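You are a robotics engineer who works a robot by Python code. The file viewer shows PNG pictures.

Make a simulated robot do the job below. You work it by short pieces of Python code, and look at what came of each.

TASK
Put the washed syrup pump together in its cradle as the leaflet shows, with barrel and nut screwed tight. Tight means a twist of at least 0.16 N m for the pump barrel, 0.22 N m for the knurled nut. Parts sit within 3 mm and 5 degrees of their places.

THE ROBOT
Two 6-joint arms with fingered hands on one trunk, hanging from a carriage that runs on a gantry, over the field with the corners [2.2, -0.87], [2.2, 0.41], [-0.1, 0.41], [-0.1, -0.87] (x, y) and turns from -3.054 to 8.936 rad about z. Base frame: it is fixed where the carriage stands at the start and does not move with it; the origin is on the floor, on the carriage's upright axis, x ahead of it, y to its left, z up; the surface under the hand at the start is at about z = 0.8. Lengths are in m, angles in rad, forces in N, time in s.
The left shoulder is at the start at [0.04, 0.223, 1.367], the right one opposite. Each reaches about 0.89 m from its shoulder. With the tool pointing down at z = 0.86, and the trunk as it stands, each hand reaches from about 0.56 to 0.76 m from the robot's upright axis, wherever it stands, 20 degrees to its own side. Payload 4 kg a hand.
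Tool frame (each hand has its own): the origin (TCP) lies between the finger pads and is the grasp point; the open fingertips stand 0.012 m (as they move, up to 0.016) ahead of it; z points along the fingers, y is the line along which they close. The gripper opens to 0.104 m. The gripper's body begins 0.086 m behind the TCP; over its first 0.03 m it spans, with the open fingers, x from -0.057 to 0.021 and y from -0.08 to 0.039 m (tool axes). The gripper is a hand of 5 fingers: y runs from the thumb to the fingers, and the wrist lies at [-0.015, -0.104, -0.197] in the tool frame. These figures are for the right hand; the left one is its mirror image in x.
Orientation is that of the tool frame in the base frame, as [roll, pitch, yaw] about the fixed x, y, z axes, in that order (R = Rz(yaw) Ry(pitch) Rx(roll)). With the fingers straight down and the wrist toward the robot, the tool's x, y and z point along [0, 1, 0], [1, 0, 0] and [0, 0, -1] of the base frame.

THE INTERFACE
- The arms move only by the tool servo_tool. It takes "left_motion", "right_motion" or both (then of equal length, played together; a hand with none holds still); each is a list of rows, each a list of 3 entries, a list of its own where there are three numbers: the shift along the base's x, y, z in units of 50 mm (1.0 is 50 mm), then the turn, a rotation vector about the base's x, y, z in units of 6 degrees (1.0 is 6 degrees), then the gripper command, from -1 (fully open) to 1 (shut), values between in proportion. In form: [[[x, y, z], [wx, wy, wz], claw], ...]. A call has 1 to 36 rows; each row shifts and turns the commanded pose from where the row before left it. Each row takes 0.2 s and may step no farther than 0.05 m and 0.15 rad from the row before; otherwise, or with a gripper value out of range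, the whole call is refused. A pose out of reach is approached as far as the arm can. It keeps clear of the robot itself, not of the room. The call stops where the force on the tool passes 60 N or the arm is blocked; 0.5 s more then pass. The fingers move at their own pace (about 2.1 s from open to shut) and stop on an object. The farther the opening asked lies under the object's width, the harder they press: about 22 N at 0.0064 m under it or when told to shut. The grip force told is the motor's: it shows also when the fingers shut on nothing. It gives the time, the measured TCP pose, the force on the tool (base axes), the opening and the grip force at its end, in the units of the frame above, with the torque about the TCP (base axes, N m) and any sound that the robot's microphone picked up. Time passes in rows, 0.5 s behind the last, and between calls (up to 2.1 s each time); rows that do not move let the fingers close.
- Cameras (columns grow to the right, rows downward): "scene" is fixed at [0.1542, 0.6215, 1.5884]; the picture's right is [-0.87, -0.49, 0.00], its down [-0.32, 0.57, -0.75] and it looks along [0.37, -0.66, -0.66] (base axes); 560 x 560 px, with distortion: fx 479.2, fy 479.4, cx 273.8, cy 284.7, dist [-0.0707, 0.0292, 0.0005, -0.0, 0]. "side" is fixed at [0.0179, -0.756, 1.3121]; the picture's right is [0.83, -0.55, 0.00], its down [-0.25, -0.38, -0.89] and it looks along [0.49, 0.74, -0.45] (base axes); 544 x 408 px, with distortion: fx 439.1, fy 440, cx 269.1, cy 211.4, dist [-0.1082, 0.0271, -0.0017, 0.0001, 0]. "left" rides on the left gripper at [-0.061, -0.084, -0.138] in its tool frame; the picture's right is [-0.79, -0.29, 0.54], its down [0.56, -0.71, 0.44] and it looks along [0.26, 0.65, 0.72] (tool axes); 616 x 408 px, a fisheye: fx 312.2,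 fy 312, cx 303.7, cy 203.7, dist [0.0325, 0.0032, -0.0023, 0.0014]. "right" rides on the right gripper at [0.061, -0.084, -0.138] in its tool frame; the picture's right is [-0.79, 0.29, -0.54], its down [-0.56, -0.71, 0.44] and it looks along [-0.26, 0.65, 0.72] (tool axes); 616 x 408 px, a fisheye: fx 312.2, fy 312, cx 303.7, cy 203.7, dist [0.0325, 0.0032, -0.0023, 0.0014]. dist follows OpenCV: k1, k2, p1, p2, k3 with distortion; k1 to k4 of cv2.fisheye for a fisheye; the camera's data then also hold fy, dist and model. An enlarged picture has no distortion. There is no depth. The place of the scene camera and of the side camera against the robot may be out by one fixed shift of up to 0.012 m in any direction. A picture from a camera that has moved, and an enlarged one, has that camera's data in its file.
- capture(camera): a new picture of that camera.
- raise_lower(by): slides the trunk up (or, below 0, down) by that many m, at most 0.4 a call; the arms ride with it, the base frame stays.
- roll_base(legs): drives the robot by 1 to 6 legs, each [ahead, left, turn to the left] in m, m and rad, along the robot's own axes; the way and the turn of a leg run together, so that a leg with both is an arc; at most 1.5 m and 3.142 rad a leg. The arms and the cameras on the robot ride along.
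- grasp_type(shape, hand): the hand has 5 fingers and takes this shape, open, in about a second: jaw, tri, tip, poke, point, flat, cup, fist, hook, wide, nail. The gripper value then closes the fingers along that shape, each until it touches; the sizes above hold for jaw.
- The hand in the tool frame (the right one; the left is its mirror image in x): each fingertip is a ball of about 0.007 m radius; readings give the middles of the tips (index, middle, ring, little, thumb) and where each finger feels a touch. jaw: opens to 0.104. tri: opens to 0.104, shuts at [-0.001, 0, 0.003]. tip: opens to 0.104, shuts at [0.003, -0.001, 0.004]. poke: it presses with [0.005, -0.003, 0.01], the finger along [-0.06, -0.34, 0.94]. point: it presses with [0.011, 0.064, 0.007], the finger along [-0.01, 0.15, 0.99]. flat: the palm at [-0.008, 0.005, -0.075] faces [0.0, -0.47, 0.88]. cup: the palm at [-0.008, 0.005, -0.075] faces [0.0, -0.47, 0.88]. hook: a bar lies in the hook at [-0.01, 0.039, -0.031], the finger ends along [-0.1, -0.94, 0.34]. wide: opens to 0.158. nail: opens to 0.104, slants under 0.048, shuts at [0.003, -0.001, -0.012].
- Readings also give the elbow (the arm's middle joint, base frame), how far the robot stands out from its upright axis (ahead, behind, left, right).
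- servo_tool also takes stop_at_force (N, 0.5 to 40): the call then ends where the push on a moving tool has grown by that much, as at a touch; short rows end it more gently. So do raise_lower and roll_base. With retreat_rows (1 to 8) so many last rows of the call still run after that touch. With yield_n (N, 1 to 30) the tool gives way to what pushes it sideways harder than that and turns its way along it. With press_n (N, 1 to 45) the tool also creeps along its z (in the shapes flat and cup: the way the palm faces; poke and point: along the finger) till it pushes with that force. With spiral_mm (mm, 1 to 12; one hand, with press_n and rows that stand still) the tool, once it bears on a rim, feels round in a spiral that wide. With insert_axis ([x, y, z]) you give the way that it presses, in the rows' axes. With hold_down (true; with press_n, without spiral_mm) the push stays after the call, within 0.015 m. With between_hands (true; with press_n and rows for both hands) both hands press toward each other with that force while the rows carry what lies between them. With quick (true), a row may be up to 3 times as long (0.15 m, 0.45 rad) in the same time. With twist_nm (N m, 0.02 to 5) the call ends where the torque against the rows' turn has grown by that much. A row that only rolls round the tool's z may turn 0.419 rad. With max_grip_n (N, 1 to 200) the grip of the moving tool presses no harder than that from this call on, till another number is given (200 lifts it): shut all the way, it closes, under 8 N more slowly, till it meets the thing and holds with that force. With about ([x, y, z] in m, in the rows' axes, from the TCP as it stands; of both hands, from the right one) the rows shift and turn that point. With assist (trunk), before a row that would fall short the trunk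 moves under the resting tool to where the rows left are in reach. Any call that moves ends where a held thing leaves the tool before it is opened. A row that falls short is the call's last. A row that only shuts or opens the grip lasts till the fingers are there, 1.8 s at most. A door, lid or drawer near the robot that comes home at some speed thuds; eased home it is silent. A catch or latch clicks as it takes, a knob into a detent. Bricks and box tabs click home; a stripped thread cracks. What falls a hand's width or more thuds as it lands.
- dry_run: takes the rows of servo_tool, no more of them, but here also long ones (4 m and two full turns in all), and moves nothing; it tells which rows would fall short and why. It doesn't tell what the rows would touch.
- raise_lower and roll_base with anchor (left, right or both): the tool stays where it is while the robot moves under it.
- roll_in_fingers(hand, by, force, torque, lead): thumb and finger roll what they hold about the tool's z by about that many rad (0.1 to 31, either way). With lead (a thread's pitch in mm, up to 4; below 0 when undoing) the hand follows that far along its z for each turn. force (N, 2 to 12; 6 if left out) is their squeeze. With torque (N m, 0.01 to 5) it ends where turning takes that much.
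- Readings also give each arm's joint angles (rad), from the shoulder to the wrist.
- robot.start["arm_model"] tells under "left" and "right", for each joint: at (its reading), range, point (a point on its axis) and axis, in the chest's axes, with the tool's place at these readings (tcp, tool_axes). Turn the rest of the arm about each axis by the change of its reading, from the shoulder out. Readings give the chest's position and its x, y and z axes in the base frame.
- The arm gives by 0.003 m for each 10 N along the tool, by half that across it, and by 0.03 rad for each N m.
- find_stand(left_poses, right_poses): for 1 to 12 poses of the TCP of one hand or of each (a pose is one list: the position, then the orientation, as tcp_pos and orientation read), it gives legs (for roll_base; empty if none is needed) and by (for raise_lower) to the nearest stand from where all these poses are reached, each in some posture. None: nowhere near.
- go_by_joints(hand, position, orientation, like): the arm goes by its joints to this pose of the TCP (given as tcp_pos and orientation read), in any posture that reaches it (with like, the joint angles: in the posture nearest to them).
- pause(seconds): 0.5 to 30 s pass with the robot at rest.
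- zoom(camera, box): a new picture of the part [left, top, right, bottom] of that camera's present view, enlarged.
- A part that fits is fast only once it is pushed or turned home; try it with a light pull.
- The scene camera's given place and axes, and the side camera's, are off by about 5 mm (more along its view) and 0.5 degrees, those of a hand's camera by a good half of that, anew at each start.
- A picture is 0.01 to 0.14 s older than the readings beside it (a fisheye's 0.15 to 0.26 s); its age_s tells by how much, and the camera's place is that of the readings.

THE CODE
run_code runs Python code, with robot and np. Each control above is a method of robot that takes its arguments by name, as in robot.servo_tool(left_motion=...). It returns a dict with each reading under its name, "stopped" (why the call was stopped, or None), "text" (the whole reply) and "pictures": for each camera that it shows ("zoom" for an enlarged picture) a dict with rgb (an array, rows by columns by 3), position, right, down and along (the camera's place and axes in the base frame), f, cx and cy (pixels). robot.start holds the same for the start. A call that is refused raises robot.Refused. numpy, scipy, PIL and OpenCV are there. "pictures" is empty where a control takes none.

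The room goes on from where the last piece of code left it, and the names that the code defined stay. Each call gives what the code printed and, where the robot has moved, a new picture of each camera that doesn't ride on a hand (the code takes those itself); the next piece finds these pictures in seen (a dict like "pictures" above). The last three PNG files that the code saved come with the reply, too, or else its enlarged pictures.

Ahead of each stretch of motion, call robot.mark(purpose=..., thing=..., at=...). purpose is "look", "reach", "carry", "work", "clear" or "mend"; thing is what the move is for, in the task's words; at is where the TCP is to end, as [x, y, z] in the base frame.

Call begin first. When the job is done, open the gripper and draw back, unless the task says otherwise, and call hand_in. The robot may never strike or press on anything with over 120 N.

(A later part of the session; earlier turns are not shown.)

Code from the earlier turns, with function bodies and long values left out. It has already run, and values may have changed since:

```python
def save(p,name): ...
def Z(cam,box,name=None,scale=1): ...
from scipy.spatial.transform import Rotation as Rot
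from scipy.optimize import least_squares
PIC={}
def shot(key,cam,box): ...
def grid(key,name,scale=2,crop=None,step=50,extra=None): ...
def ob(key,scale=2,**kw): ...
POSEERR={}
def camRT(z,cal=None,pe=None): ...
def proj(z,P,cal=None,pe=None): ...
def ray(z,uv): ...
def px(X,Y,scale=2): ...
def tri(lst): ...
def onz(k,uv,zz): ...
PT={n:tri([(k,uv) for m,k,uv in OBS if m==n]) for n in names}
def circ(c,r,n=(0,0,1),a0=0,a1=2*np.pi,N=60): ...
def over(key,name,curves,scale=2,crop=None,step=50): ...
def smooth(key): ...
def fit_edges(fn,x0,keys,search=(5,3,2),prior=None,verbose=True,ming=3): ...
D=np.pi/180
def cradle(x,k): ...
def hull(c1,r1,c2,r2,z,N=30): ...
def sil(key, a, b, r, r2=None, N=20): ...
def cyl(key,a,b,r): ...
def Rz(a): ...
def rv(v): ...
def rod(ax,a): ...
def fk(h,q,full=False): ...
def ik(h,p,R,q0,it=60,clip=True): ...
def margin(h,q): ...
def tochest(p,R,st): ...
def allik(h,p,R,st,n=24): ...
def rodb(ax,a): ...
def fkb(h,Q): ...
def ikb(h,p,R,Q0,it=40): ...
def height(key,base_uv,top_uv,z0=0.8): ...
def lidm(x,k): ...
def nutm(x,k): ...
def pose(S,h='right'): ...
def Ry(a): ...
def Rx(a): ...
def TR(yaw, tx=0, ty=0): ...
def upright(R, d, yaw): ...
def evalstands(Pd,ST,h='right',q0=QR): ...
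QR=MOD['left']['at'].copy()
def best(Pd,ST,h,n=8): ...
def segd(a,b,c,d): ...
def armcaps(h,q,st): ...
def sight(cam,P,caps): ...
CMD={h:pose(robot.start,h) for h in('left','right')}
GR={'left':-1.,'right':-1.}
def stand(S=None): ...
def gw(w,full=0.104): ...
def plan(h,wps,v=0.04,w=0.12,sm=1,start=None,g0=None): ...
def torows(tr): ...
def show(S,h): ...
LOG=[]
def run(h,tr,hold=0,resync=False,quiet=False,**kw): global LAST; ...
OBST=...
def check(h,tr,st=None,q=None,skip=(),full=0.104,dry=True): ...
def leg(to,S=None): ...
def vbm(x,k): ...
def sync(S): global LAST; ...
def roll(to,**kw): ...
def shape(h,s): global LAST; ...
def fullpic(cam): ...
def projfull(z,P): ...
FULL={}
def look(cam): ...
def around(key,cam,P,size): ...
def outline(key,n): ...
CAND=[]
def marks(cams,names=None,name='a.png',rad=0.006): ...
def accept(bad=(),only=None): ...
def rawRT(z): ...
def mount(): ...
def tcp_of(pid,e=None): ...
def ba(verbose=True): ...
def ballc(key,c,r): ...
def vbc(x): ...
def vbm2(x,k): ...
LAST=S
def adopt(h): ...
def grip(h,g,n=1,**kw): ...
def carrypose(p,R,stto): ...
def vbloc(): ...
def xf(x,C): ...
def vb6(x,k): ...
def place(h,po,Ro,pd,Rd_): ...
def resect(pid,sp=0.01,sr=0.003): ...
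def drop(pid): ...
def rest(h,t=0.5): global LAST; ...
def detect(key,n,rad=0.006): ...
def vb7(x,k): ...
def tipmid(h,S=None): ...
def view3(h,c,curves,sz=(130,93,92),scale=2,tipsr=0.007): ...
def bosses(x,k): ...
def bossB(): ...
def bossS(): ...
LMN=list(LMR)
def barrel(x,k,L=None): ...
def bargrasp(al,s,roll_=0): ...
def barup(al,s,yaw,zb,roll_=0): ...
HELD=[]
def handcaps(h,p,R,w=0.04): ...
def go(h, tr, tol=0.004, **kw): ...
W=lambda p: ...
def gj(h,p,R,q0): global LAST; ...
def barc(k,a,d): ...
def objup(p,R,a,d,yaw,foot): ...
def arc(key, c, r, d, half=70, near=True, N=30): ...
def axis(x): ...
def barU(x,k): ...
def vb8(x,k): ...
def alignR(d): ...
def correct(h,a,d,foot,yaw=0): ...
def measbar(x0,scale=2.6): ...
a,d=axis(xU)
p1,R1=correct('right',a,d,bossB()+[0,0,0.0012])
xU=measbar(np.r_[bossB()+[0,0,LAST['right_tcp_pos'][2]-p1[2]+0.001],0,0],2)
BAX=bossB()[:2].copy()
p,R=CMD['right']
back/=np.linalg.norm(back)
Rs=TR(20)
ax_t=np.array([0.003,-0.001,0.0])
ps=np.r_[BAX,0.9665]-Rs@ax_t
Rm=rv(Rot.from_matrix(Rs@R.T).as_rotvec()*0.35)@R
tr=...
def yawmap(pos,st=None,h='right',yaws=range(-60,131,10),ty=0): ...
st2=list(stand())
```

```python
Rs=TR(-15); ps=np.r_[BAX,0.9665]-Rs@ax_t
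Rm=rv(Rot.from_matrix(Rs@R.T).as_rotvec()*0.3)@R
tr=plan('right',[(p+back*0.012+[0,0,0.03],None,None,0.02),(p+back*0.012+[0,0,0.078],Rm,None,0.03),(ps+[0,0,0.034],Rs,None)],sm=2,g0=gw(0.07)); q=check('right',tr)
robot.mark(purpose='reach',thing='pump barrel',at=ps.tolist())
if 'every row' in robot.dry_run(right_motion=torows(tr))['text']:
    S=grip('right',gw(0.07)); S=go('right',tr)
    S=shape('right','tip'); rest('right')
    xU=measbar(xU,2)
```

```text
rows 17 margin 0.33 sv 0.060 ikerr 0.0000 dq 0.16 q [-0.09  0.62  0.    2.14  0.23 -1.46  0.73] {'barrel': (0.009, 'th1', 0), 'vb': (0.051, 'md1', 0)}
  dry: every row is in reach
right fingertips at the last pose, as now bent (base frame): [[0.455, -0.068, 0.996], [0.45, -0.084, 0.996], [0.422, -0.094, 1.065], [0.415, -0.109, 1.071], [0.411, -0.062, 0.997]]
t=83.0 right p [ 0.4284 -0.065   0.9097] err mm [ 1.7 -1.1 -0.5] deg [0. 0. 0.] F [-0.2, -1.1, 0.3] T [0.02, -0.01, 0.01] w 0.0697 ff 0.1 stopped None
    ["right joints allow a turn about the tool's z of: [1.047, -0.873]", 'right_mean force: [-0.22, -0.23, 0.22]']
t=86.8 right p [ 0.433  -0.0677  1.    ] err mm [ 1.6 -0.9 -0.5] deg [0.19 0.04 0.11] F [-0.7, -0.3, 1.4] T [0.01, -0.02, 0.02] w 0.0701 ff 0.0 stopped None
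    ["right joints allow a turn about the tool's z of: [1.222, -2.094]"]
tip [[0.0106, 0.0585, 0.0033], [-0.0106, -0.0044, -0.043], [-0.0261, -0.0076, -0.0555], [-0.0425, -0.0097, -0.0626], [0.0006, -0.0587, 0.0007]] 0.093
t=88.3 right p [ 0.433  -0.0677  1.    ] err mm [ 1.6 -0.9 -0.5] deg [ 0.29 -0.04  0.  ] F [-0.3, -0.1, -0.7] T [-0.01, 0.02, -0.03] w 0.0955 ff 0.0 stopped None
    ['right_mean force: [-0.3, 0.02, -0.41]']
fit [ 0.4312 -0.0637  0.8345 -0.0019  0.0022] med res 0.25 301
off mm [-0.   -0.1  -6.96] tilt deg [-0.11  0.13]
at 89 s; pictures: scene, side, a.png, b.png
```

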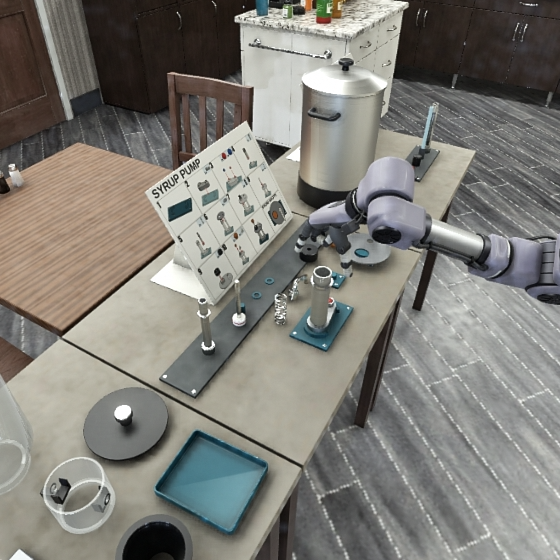

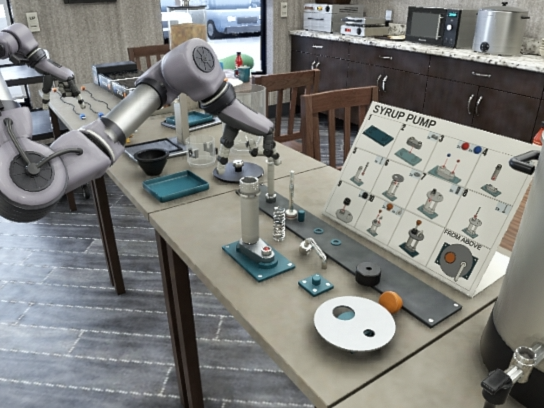

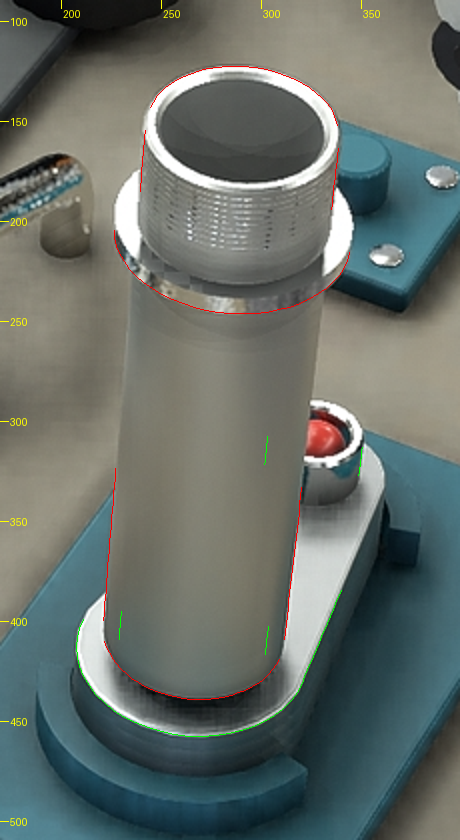

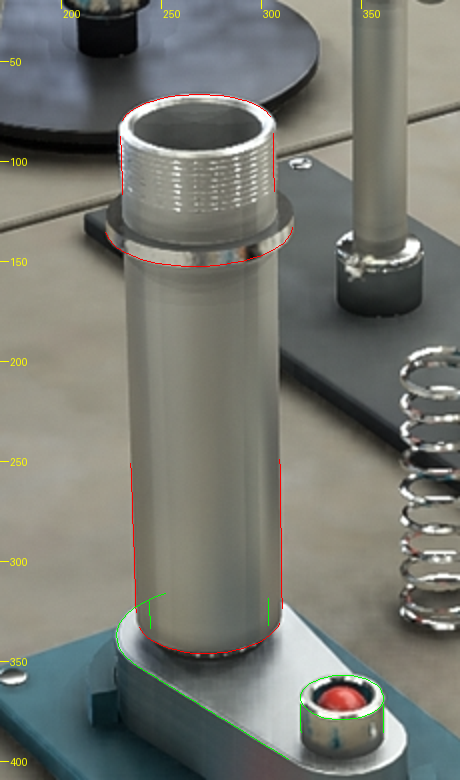

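```python
def locate(h,names=None,name='d.png',thr=8.5):
    marks([h],names=names or LMN,name=name); pid=FULL[h]['pid']; O=[]
    for n,k,uv in CAND:
        if detect(k,n)[1]>thr: O.append((n,k,uv))
    meas=pose(LAST,h)
    def res(e):
        r=[]
        for n,k,uv in O:
            z=PIC[k]; R,p=camRT(z); dist=np.linalg.norm(PT[n]-p); xy=np.array([(uv[0]-z['cx']),(uv[1]-z['cy'])])/z['f']
            r.append((proj(k,PT[n],pe={pid:e})[0]-uv)/np.hypot(0.5,z['f']*0.0002/dist*(1+xy@xy)))
        p,R=tcp_of(pid,e)
        return np.concatenate(r+[e[:3]/0.0008,e[3:]/0.0012,(p-meas[0])/0.0008,Rot.from_matrix(R@meas[1].T).as_rotvec()/0.0012])
    s=least_squares(res,np.zeros(6),x_scale=0.001,loss='cauchy',f_scale=2); POSEERR[pid]=s.x; p,R=tcp_of(pid)
    print('locate',p,'-read',((p-meas[0])*1000).round(1),'-cmd',((p-CMD[h][0])*1000).round(1),[(n,round(float(np.hypot(*s.fun[2*i:2*i+2])),1)) for i,(n,k,uv) in enumerate(O)])
    CMD[h]=(p,R); return p,R
locate('right')
tr=plan('right',[(ps+[0,0,0.02],Rs,gw(0.065),0.006),(ps,None,gw(0.048),0.006)],sm=1); check('right',tr,skip=('barrel',),dry=False)
S=go('right',tr); rest('right'); locate('right'); print(LAST['right_fingertips'])
tips=view3('right',np.r_[BAX,0.965],lambda k:barc(k,*axis(xU)),sz=(170,93,92),scale=1.5)
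```

```text
locate [ 0.4327 -0.0679  1.0003] -read [-0.3 -0.2  0.3] -cmd [ 1.3 -1.1 -0.2] [('c_pp', 0.2), ('c_mp', 0.6), ('k_pp', 0.0), ('k_mp', 0.3), ('w1', 0.4), ('w2', 0.2)]
rows 7 margin 0.38 sv 0.062 ikerr 0.0000 dq 0.02 q [-0.12  0.55  0.    2.07  0.17 -1.37  0.68] {}
t=97.9 right p [ 0.4325 -0.0682  0.9664] err mm [ 1.1 -1.4 -0.1] deg [-0.17 -0.41  0.06] F [0.1, 0.4, 0.5] T [0.01, 0.0, -0.02] w 0.0509 ff 0.0 stopped None
    ["right joints allow a turn about the tool's z of: [1.396, -2.269]"]
t=98.4 right p [ 0.4324 -0.0681  0.9663] err mm [ 1.  -1.3 -0.2] deg [-0.21 -0.34  0.  ] F [0.1, 0.7, -0.3] T [0.0, 0.0, 0.01] w 0.0478 ff 0.0 stopped None
    ['right_mean force: [0.31, 0.13, -0.54]']
locate [ 0.4318 -0.0671  0.9669] -read [-0.6  1.   0.6] -cmd [ 0.4 -0.3  0.4] [('c_pp', 0.3), ('c_mp', 1.0), ('c_mm', 0.5), ('k_pp', 0.1), ('k_mp', 0.3), ('w1', 0.3)]
[[0.0073, 0.03, 0.0042], [-0.0107, -0.0042, -0.047], [-0.0259, -0.0088, -0.055], [-0.0425, -0.0097, -0.0626], [-0.001, -0.0326, 0.0029]]
at 98 s; pictures: scene, side, a.png, b.png, c.png
```

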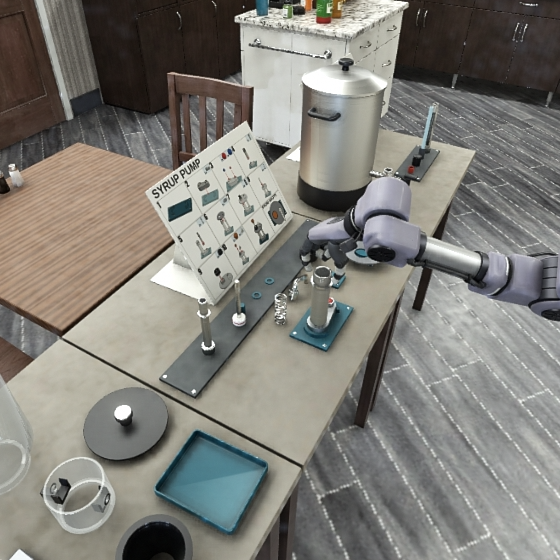

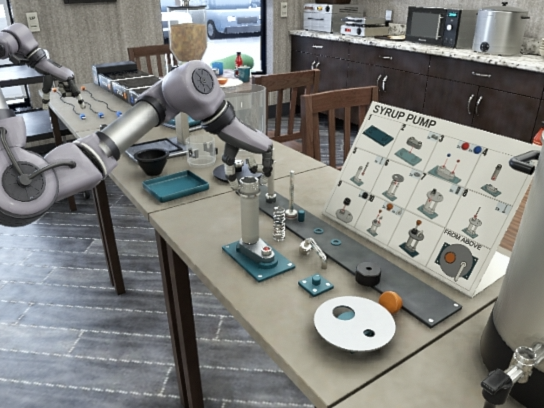

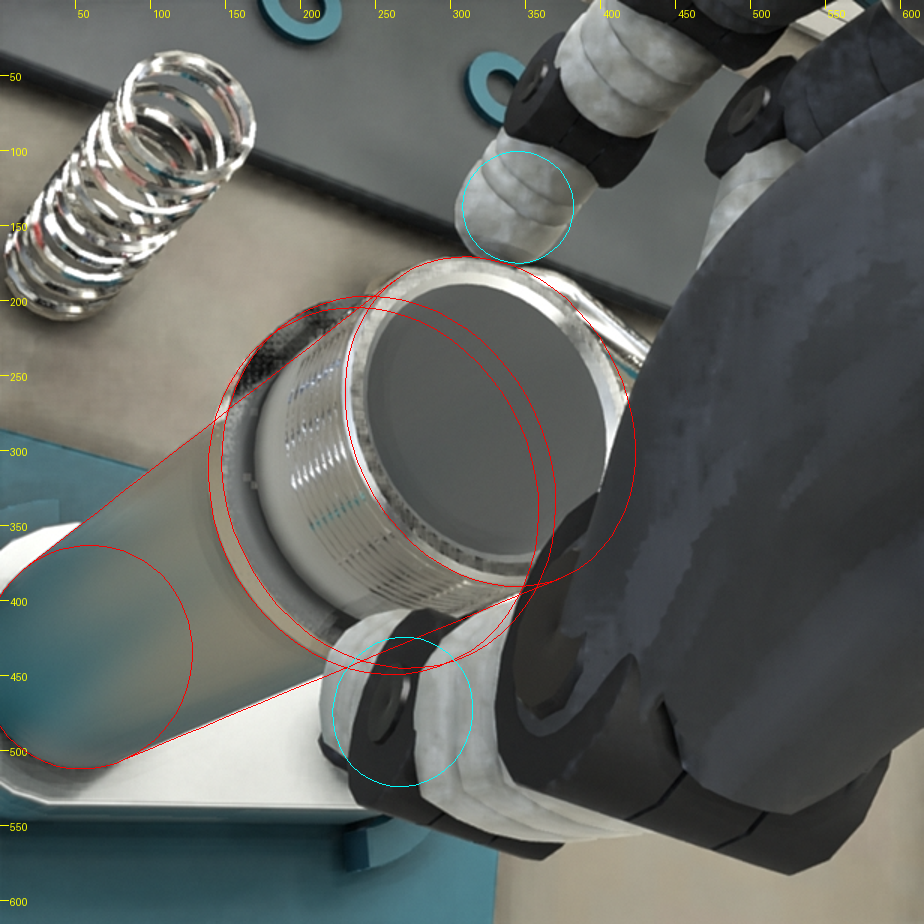

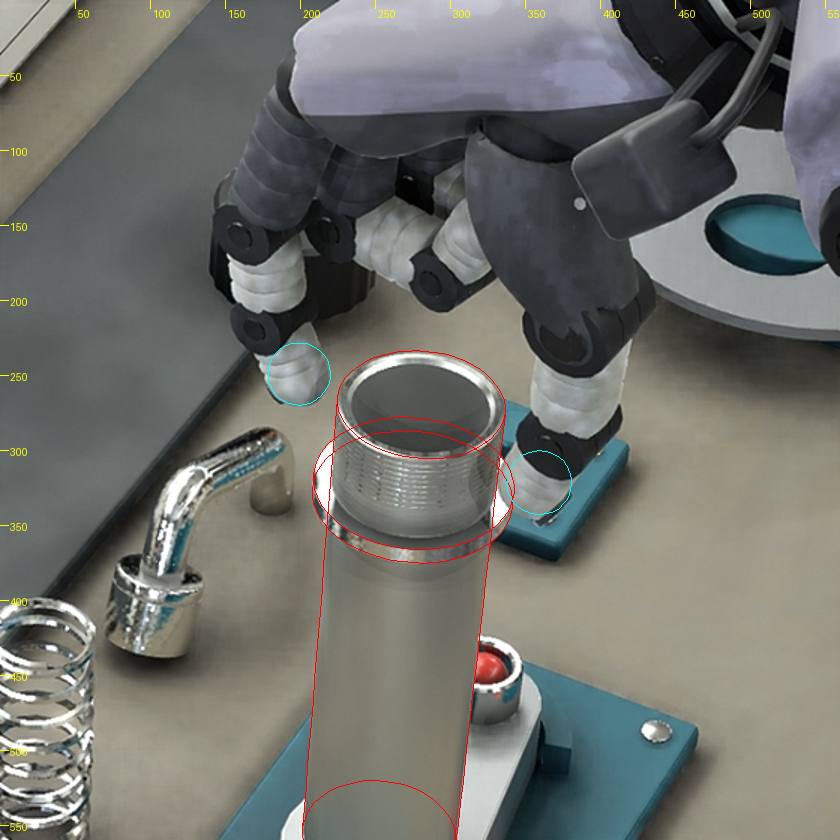

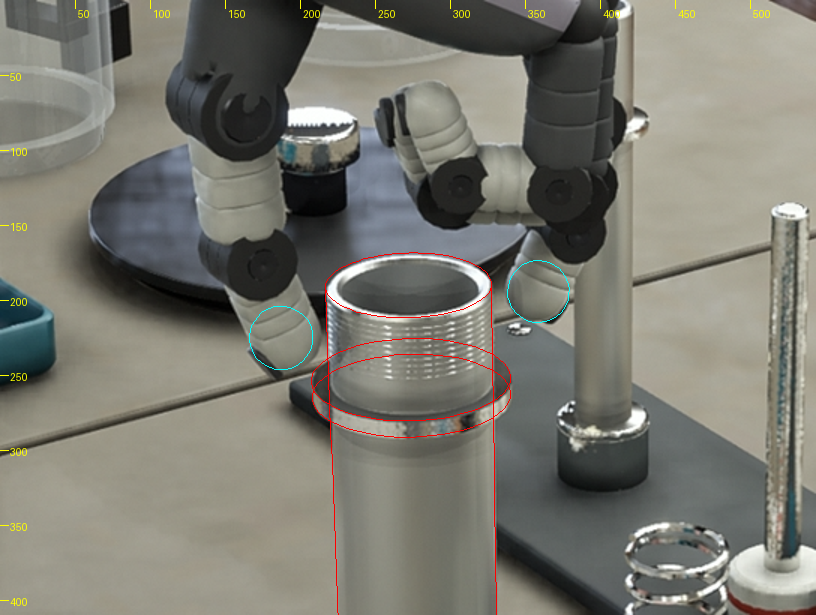

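```python
robot.mark(purpose='work',thing='pump barrel',at=(ps-[0,0,0.005]).tolist())
def rollf(**kw):
    global LAST
    S=robot.roll_in_fingers(hand='right',**kw); LAST=S; LOG.append(S); show(S,'right'); CMD['right']=pose(S,'right'); GR['right']=gw(S['right_width']); print(S['right_fingertips']); return S
S=rollf(by=3.14,force=8,torque=0.24,lead=2.5)
xU=measbar(xU-[0,0,0.001,0,0],2)
```

```text
t=116.0 right p [ 0.4297 -0.0661  0.9663] err mm [-2.1  1.  -0.6] deg [  0.22   0.25 -59.84] F [-0.1, -0.2, -0.4] T [0.01, -0.01, -0.02] w 0.0413 ff 0.2 stopped None
    ['fingers rolled: 3.142', 'strokes: 2', 'right_mean force: [-0.53, 0.09, -0.03]']
[[0.0081, 0.0264, 0.0033], [-0.0107, -0.0042, -0.047], [-0.026, -0.0077, -0.0557], [-0.0425, -0.0097, -0.0626], [-0.0005, -0.0287, 0.003]]
fit [ 0.4315 -0.0639  0.8339 -0.0061 -0.0017] med res 0.26 257
off mm [ 0.28 -0.23 -7.6 ] tilt deg [-0.35 -0.1 ]
at 116 s; pictures: scene, side, a.png, b.png
```

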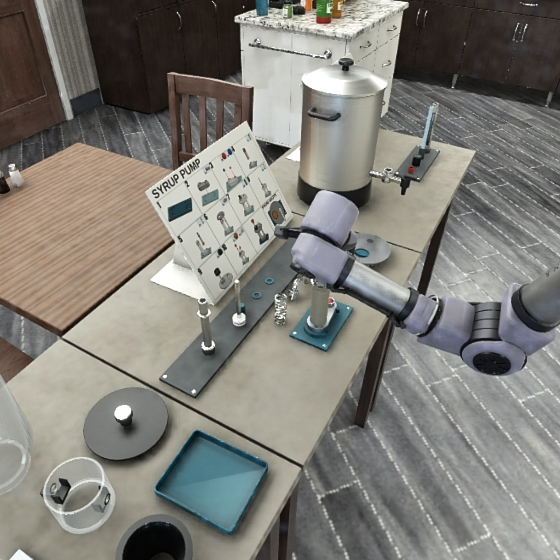

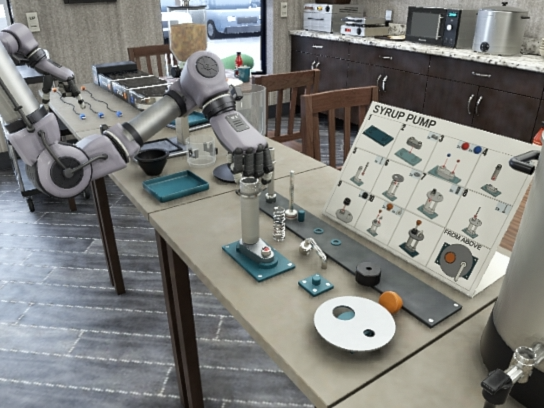

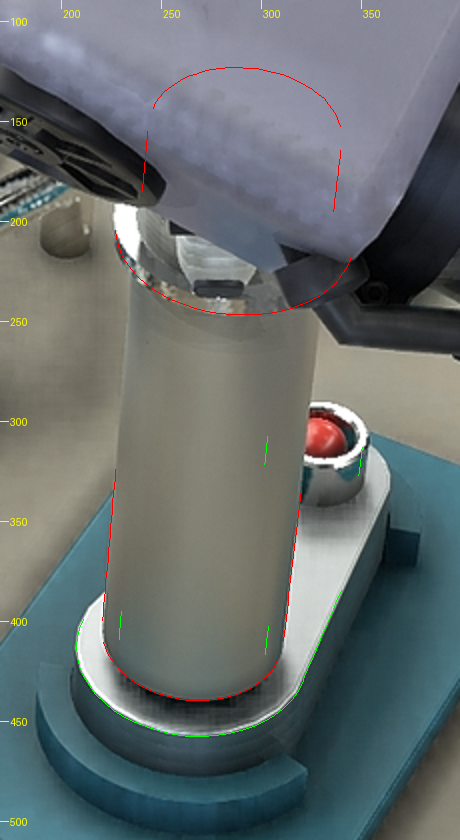

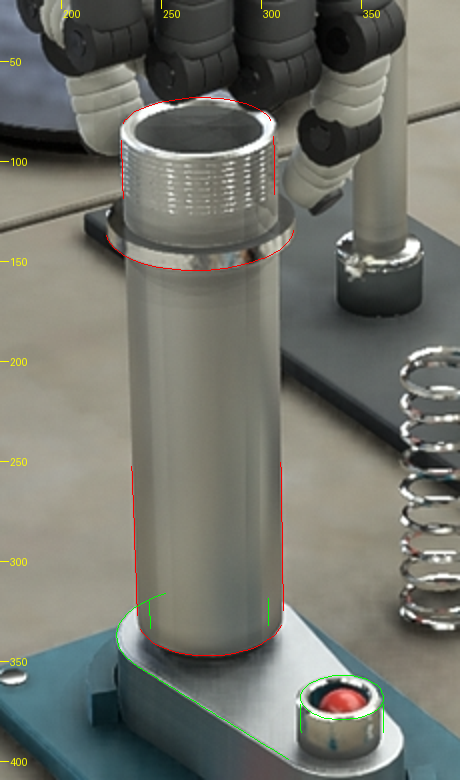

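```python
S=rollf(by=12.6,force=8,torque=0.24,lead=1.6); print(S['text'][:0],S['right_orientation'],S['right_joint angles'])
xU=measbar(xU-[0,0,0.003,0,0],2)
```

```text
t=183.4 right p [ 0.4317 -0.0649  0.9641] err mm [ 2.   1.2 -2.2] deg [ 0.43 -0.48 -0.86] F [0.1, -1.1, 0.0] T [-0.02, -0.01, -0.02] w 0.0402 ff 0.0 stopped None
    ['fingers rolled: 9.425', 'strokes: 8', 'right_mean force: [-0.03, 0.02, -0.12]']
[[0.0086, 0.0272, 0.0049], [-0.0107, -0.0042, -0.047], [-0.0268, -0.0067, -0.0555], [-0.0425, -0.0097, -0.0626], [-0.0014, -0.0285, 0.0028]]
 [-3.137, -0.008, 0.25] [0.187, 0.162, 0.0, 1.766, -0.497, -1.841, 1.311]
fit [ 0.4318 -0.0642  0.8316 -0.0041 -0.003 ] med res 0.26 250
off mm [ 0.58 -0.59 -9.87] tilt deg [-0.23 -0.17]
at 183 s; pictures: scene, side, a.png, b.png
```

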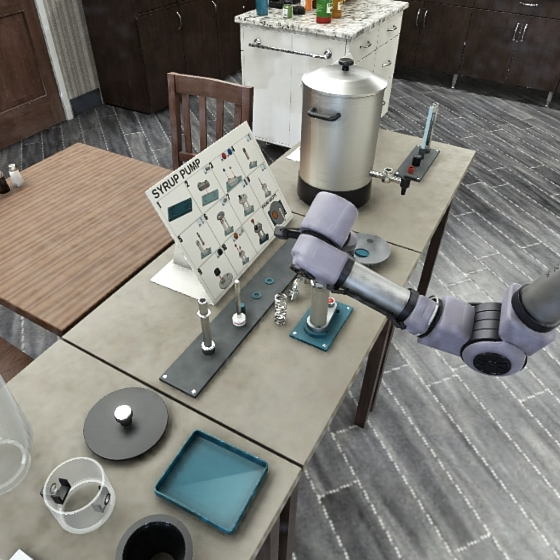

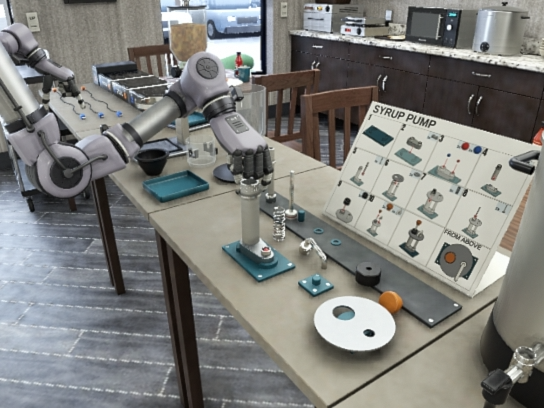

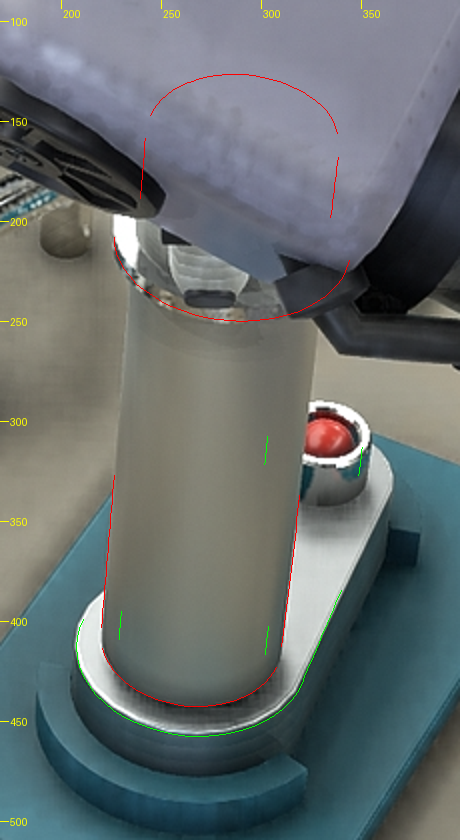

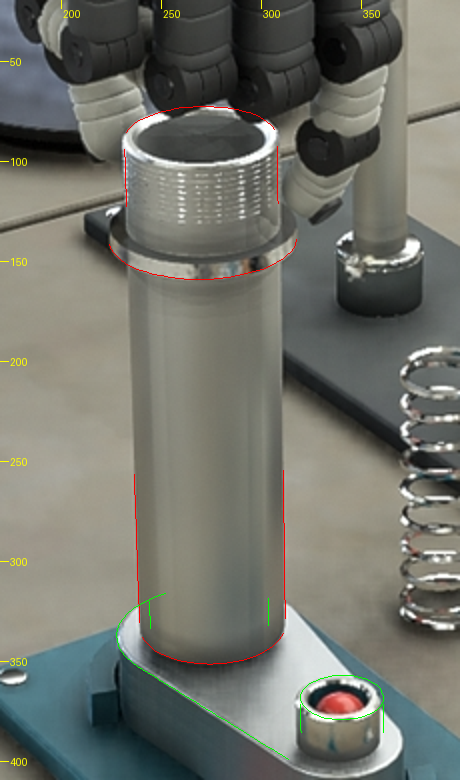

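```python
def yaw_of(R): return np.degrees(np.arctan2(R[1,1],R[0,1]))
def axpose(ax,z,yaw,t=None):
    R=TR(yaw); return np.r_[ax,z]-R@(ax_t if t is None else t),R
def swing(ax,z1,yaw1,g=None,step=0.14,t=None,ease=1):
    p,R=CMD['right']; y0=yaw_of(R); n=int(np.ceil(abs(yaw1-y0)*D/step)); p0,R0_=axpose(ax,p[2],y0,t); dp=p-p0; dr=Rot.from_matrix(R@R0_.T).as_rotvec()
    f=np.linspace(0,1,n+1)
    for k in range(ease): f=np.r_[f[0],f,f[-1]]; f=(f[1:]+f[:-1])/2
    tr=[]
    for x in f:
        a,b=axpose(ax,p[2]+(z1-p[2])*x,y0+(yaw1-y0)*x,t); w=max(0,1-3*x)
        tr.append((a+dp*w,rv(dr*w)@b,GR['right'] if g is None else g))
    return tr
BAX=np.array([0.4317,-0.0641]); locate('right')
def stroke(ax,z,y0,y1,wopen,gn,tw,pitch=0.0015,step=0.14,t=None):
    if abs(yaw_of(CMD['right'][1])-y0)>1:
        S=go('right',swing(ax,z,y0,g=gw(wopen),t=t,step=0.145),quiet=True)
        if S is None or S['stopped']: return S
    S=grip('right',1.0,max_grip_n=gn)
    S=go('right',swing(ax,z-pitch*(y0-y1)/360,y1,step=step,t=t),twist_nm=tw)
    print('   yaw',round(yaw_of(pose(S,'right')[1]),1)); return S
check('right',swing(BAX,0.9635,85,g=gw(0.048)),skip=('barrel',))
S=stroke(BAX,0.9635,85,-70,0.048,10,0.15)
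xU=measbar(xU-[0,0,0.0006,0,0],1.5)
```

```text
locate [ 0.4319 -0.0643  0.9637] -read [ 0.2  0.6 -0.4] -cmd [ 0.2  0.6 -0.4] [('c_pp', 0.2), ('c_pm', 0.5), ('c_mp', 0.3), ('k_mm', 2.0), ('p_pp', 0.2), ('p_pm', 0.4), ('p_mp', 0.3), ('p_mm', 0.4), ('w1', 0.4), ('w2', 0.2)]
rows 22 margin 0.16 sv 0.063 ikerr 0.0000 dq 0.19 q [ 0.19  0.82  0.    1.65  1.44 -1.58 -1.17] {}
  dry: every row is in reach
right fingertips at the last pose, as now bent (base frame): [[0.429, -0.036, 0.958], [0.444, -0.069, 1.01], [0.459, -0.073, 1.018], [0.475, -0.078, 1.025], [0.433, -0.093, 0.96]]
t=189.6 right p [ 0.4344 -0.0641  0.9631] err mm [-0.4 -0.7 -0.4] deg [-0.15  0.01 -0.02] F [-0.5, 0.1, 1.0] T [0.0, -0.01, -0.02] w 0.0301 ff 10.2 stopped None
    ["right joints allow a turn about the tool's z of: [3.142, -0.524]", 'right_mean force: [-0.11, 0.33, 0.23]', 'right_touch: [[0.0063, 0.0173, 0.0045], -, -, -, [0.0005, -0.0194, 0.0025]]']
t=194.6 right p [ 0.428  -0.0673  0.9637] err mm [-1.2 -1.2  0.8] deg [ 0.03  0.19 -0.18] F [0.4, 0.8, -0.4] T [0.0, -0.02, 0.07] w 0.0288 ff 9.6 stopped None
    ["right joints allow a turn about the tool's z of: [0.349, -3.142]", 'right_touch: [[0.0069, 0.0176, 0.004], -, -, -, [0.0005, -0.0184, 0.0031]]']
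   yaw -70.2
fit [ 0.4316 -0.0642  0.8308 -0.0062 -0.0004] med res 0.3 266
off mm [  0.44  -0.58 -10.68] tilt deg [-0.36 -0.02]
at 195 s; pictures: scene, side, d.png, a.png, b.png
```

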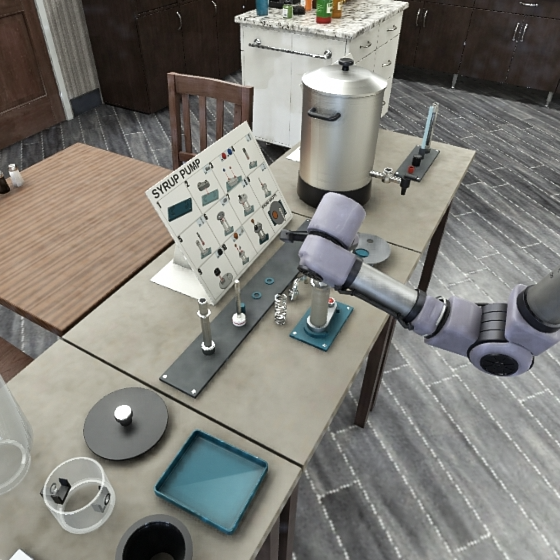

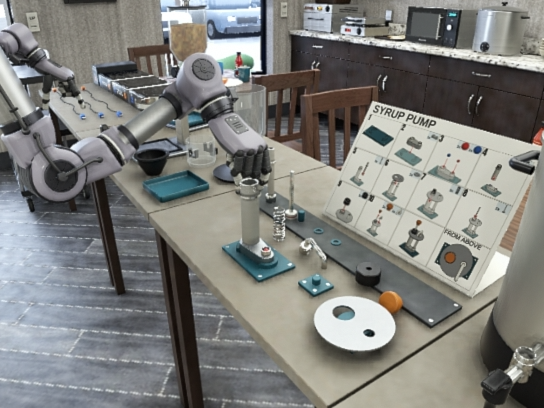

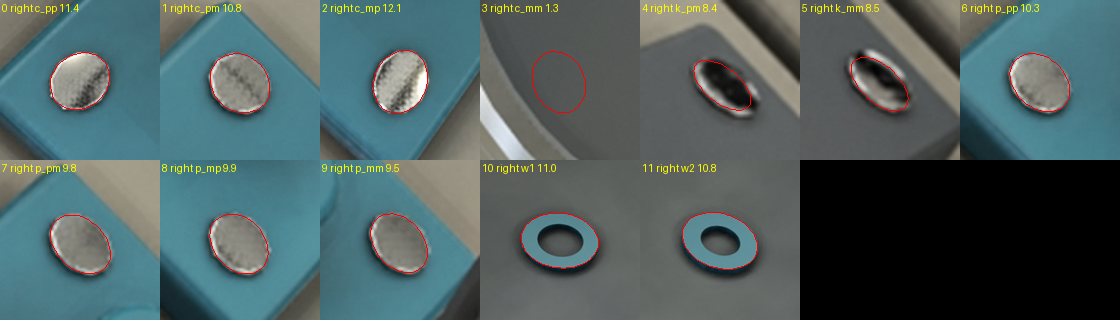

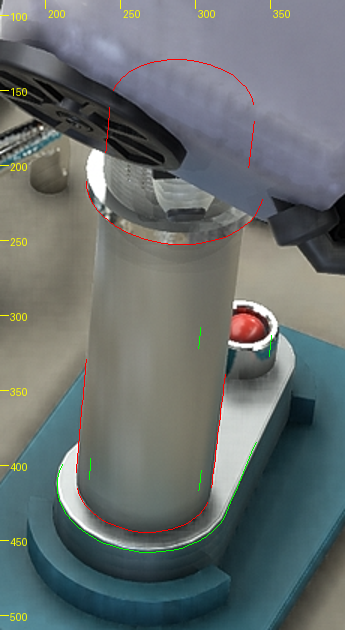

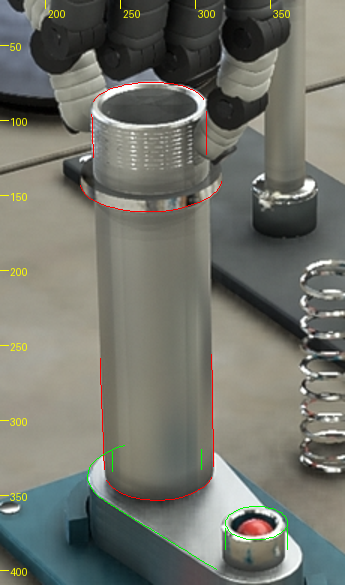

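```python
S=grip('right',gw(0.048),quiet=True)
S=stroke(BAX,0.9628,85,-70,0.048,10,0.17,step=0.11)
xU=measbar(xU-[0,0,0.0006,0,0],1.5)
```

```text
t=202.7 right p [ 0.4346 -0.0626  0.9627] err mm [-0.2  0.8 -0.1] deg [-0.1  -0.05  0.04] F [0.3, 2.3, -0.4] T [0.06, -0.04, -0.06] w 0.029 ff 10.5 stopped None
    ["right joints allow a turn about the tool's z of: [3.142, -0.524]", 'right_mean force: [0.06, 0.91, 0.06]', 'right_touch: [[0.0073, 0.0161, 0.0054], -, -, -, [-0.0005, -0.0187, 0.0034]]']
t=208.4 right p [ 0.428  -0.0653  0.9642] err mm [-1.2  0.8  2. ] deg [ 0.11 -0.2  -0.23] F [0.8, -1.1, -0.2] T [-0.05, -0.02, 0.01] w 0.0285 ff 9.8 stopped None
    ["right joints allow a turn about the tool's z of: [0.349, -3.142]", 'right_touch: [[0.0066, 0.0169, 0.005], -, -, -, [0.0008, -0.0195, 0.0029]]']
   yaw -70.2
fit [ 0.4317 -0.0643  0.8303 -0.0056  0.0062] med res 0.27 267
off mm [  0.53  -0.72 -11.22] tilt deg [-0.32  0.36]
at 208 s; pictures: scene, side, a.png, b.png
```

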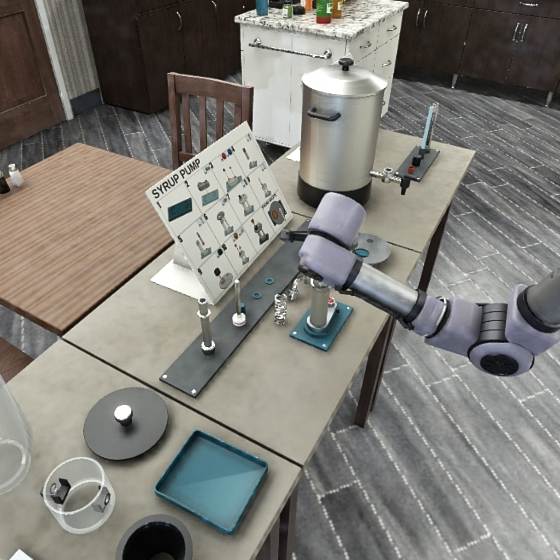

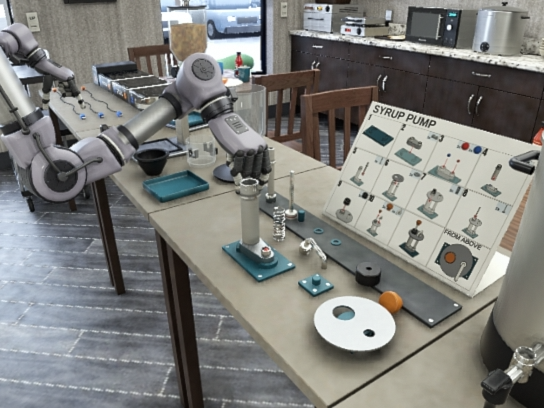

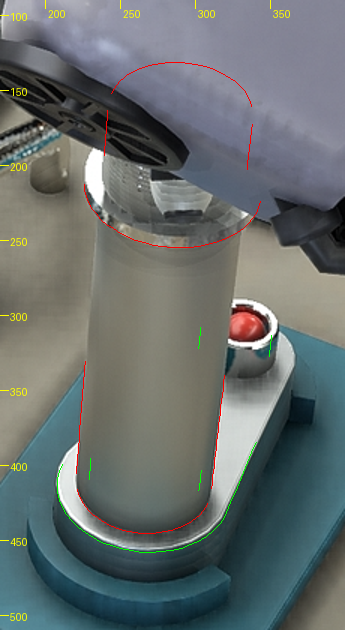

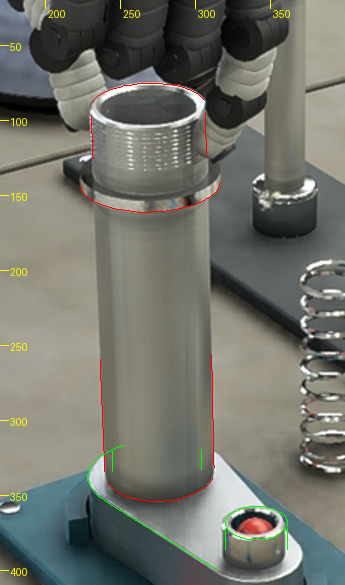

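```python
S=grip('right',gw(0.048),quiet=True)
S=stroke(BAX,0.9622,85,-70,0.048,12,0.20,step=0.08)
def meanT(n=4):
    T=[]
    for i in range(n):
        S=robot.pause(seconds=0.5); T.append(S['right_torque']); 
    print('torques',T,'mean',np.mean(T,0)); return S
if S['stopped']: LAST=meanT(3)
xU=measbar(xU-[0,0,0.0006,0,0],1.5)
```

```text
t=215.8 right p [ 0.4338 -0.0635  0.9613] err mm [-1.  -0.1 -0.9] deg [-0.03  0.06 -0.02] F [-0.1, 1.3, 0.4] T [0.01, 0.01, -0.04] w 0.0296 ff 11.9 stopped None
    ["right joints allow a turn about the tool's z of: [3.142, -0.524]", 'right_mean force: [-0.13, 0.87, 0.04]', 'right_touch: [[0.0071, 0.0171, 0.0036], -, -, -, [-0.0003, -0.0193, 0.0025]]']
t=218.8 right p [ 0.4338 -0.065   0.9627] err mm [0. 0. 0.] deg [0. 0. 0.] F [0.1, 0.8, 0.2] T [0.03, -0.01, 0.19] w 0.0293 ff 12.1 stopped stopped in row 11 (right hand): the torque grew by the amount asked; the commanded pose is now the measured one
    ["right joints allow a turn about the tool's z of: [2.443, -1.222]", 'stopped in row 11 (right hand): the torque grew by the amount asked; the commanded pose is now the measured one', 'right_touch: [[0.0071, 0.0158, 0.0037], -, -, -, [-0.0013, -0.0184, 0.0029]]']
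   yaw 43.3
torques [[0.06, -0.02, 0.17], [0.04, -0.02, 0.24], [0.0, 0.0, 0.3]] mean [ 0.0333 -0.0133  0.2367]
fit [ 0.4318 -0.0646  0.8299 -0.0016 -0.0001] med res 0.27 291
off mm [  0.65  -0.99 -11.61] tilt deg [-0.09 -0.  ]
at 220 s; pictures: scene, side, a.png, b.png
```

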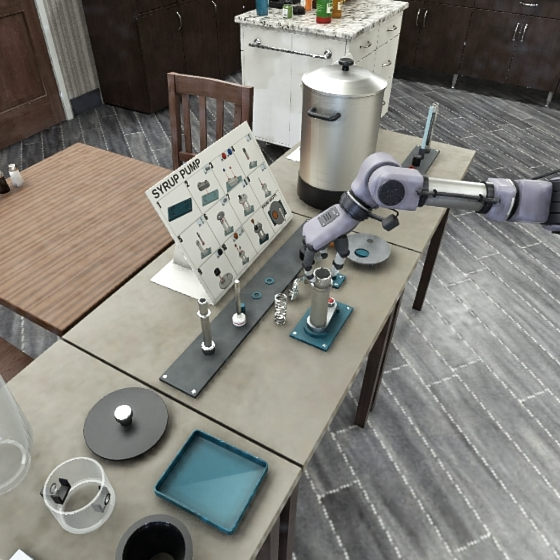

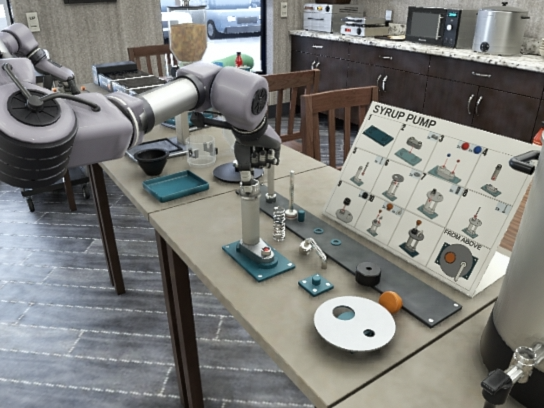

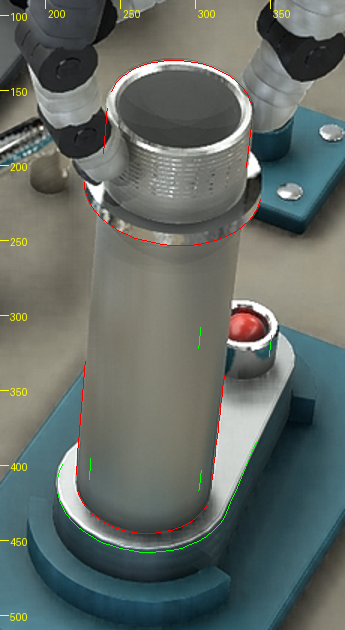

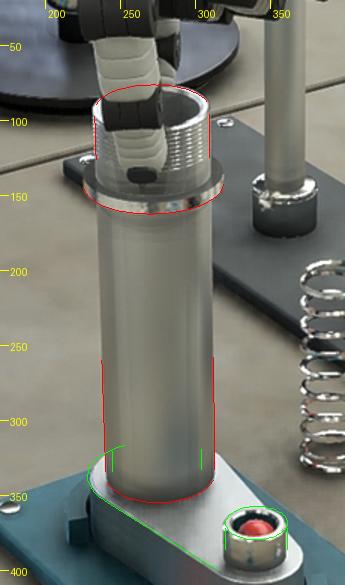

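```python
LAST=meanT(10)
```

```text
torques [[0.01, 0.04, 0.26], [-0.02, -0.01, 0.23], [0.0, -0.01, 0.23], [0.02, -0.05, 0.26], [0.0, 0.0, 0.21], [0.02, -0.02, 0.26], [0.0, 0.03, 0.23], [-0.03, 0.02, 0.2], [-0.01, -0.01, 0.21], [-0.01, 0.0, 0.23]] mean [-0.002 -0.001  0.232]
at 225 s; pictures: scene, side
```

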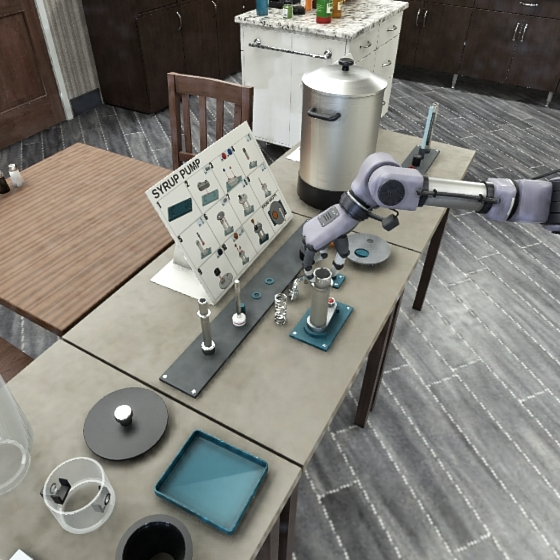

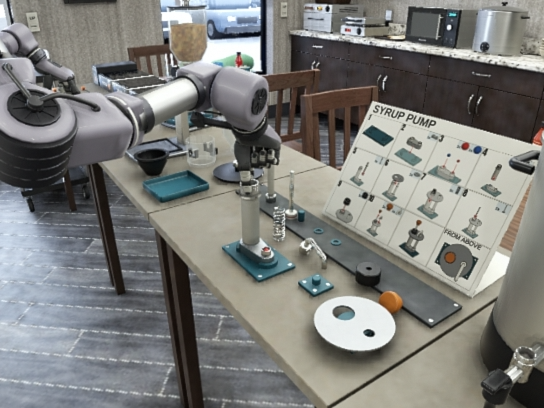

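```python
def risU(x,k,L=0.144):
    a,d=axis(x)
    out=sil(k,a+d*0.002,a+d*0.015,x[5] if len(x)>5 else RF,N=10)+[arc(k,a+d*0.0005,(x[5] if len(x)>5 else RF)-0.0003,d,70,N=16)]+sil(k,a+d*0.035,a+d*0.10,x[6] if len(x)>5 else RT,N=30)
    out+=[arc(k,a+d*((x[7] if len(x)>5 else LC)),0.0125,d,80,N=16)]
    if len(x)>5: out+=sil(k,a+d*0.12,a+d*0.14,x[6],N=10)+[arc(k,a+d*x[8],x[6]-0.0005,d,70,False,N=14)]
    return out
look('scene');look('side'); around('sc','scene',[0.601,0.11,0.88],93); around('sd','side',[0.601,0.11,0.88],110)
xR=fit_edges(risU,[0.601,0.110,0.8083,0,0,0.0125,0.008,0.108,0.144],['sc','sd','lb_ris'],search=(6,4,3,2))
over('sc','a.png',risU(xR,'sc'),scale=2); over('lb_ris','b.png',risU(xR,'lb_ris'),scale=1.6)
RF,RT,LC,LR=xR[5:9]
a,d=axis(xR); rtop=a+d*LR; Rr=TR(-15); prs=rtop+[0,0,-0.006]-Rr@ax_t; print(rtop,prs)
CMD['right']=pose(LAST,'right'); p,R=CMD['right']
OBST['barrel']=([*BAX,0.84],[*BAX,0.95],0.0225)
robot.mark(purpose='reach',thing='riser tube',at=prs.tolist())
tr=plan('right',[(p+[0,0,0.034],None,None,0.017),(prs+[-0.01,-0.01,0.05],Rr,gw(0.034)),(prs+[0,0,0.028],None,None,0.015)],sm=2,g0=gw(0.048)); check('right',tr)
```

```text
fit [ 0.6008  0.11    0.8076  0.0003 -0.0025  0.0136  0.0085  0.1095  0.1435] med res 0.26 406
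[0.6009 0.1096 0.9511] [0.6011 0.1065 0.9451]
rows 15 margin 0.34 sv 0.054 ikerr 0.0000 dq 0.18 q [ 0.53 -0.06  0.    1.37 -0.33 -1.31  0.44] {'riser': (0.013, 'th1', 15), 'barrel': (-0.001, 'th1', 0)}
  dry: every row is in reach
right fingertips at the last pose, as now bent (base frame): [[0.622, 0.107, 0.969], [0.596, 0.097, 1.032], [0.589, 0.081, 1.039], [0.583, 0.066, 1.043], [0.577, 0.112, 0.97]]
at 225 s; pictures: scene, side, a.png, b.png
```

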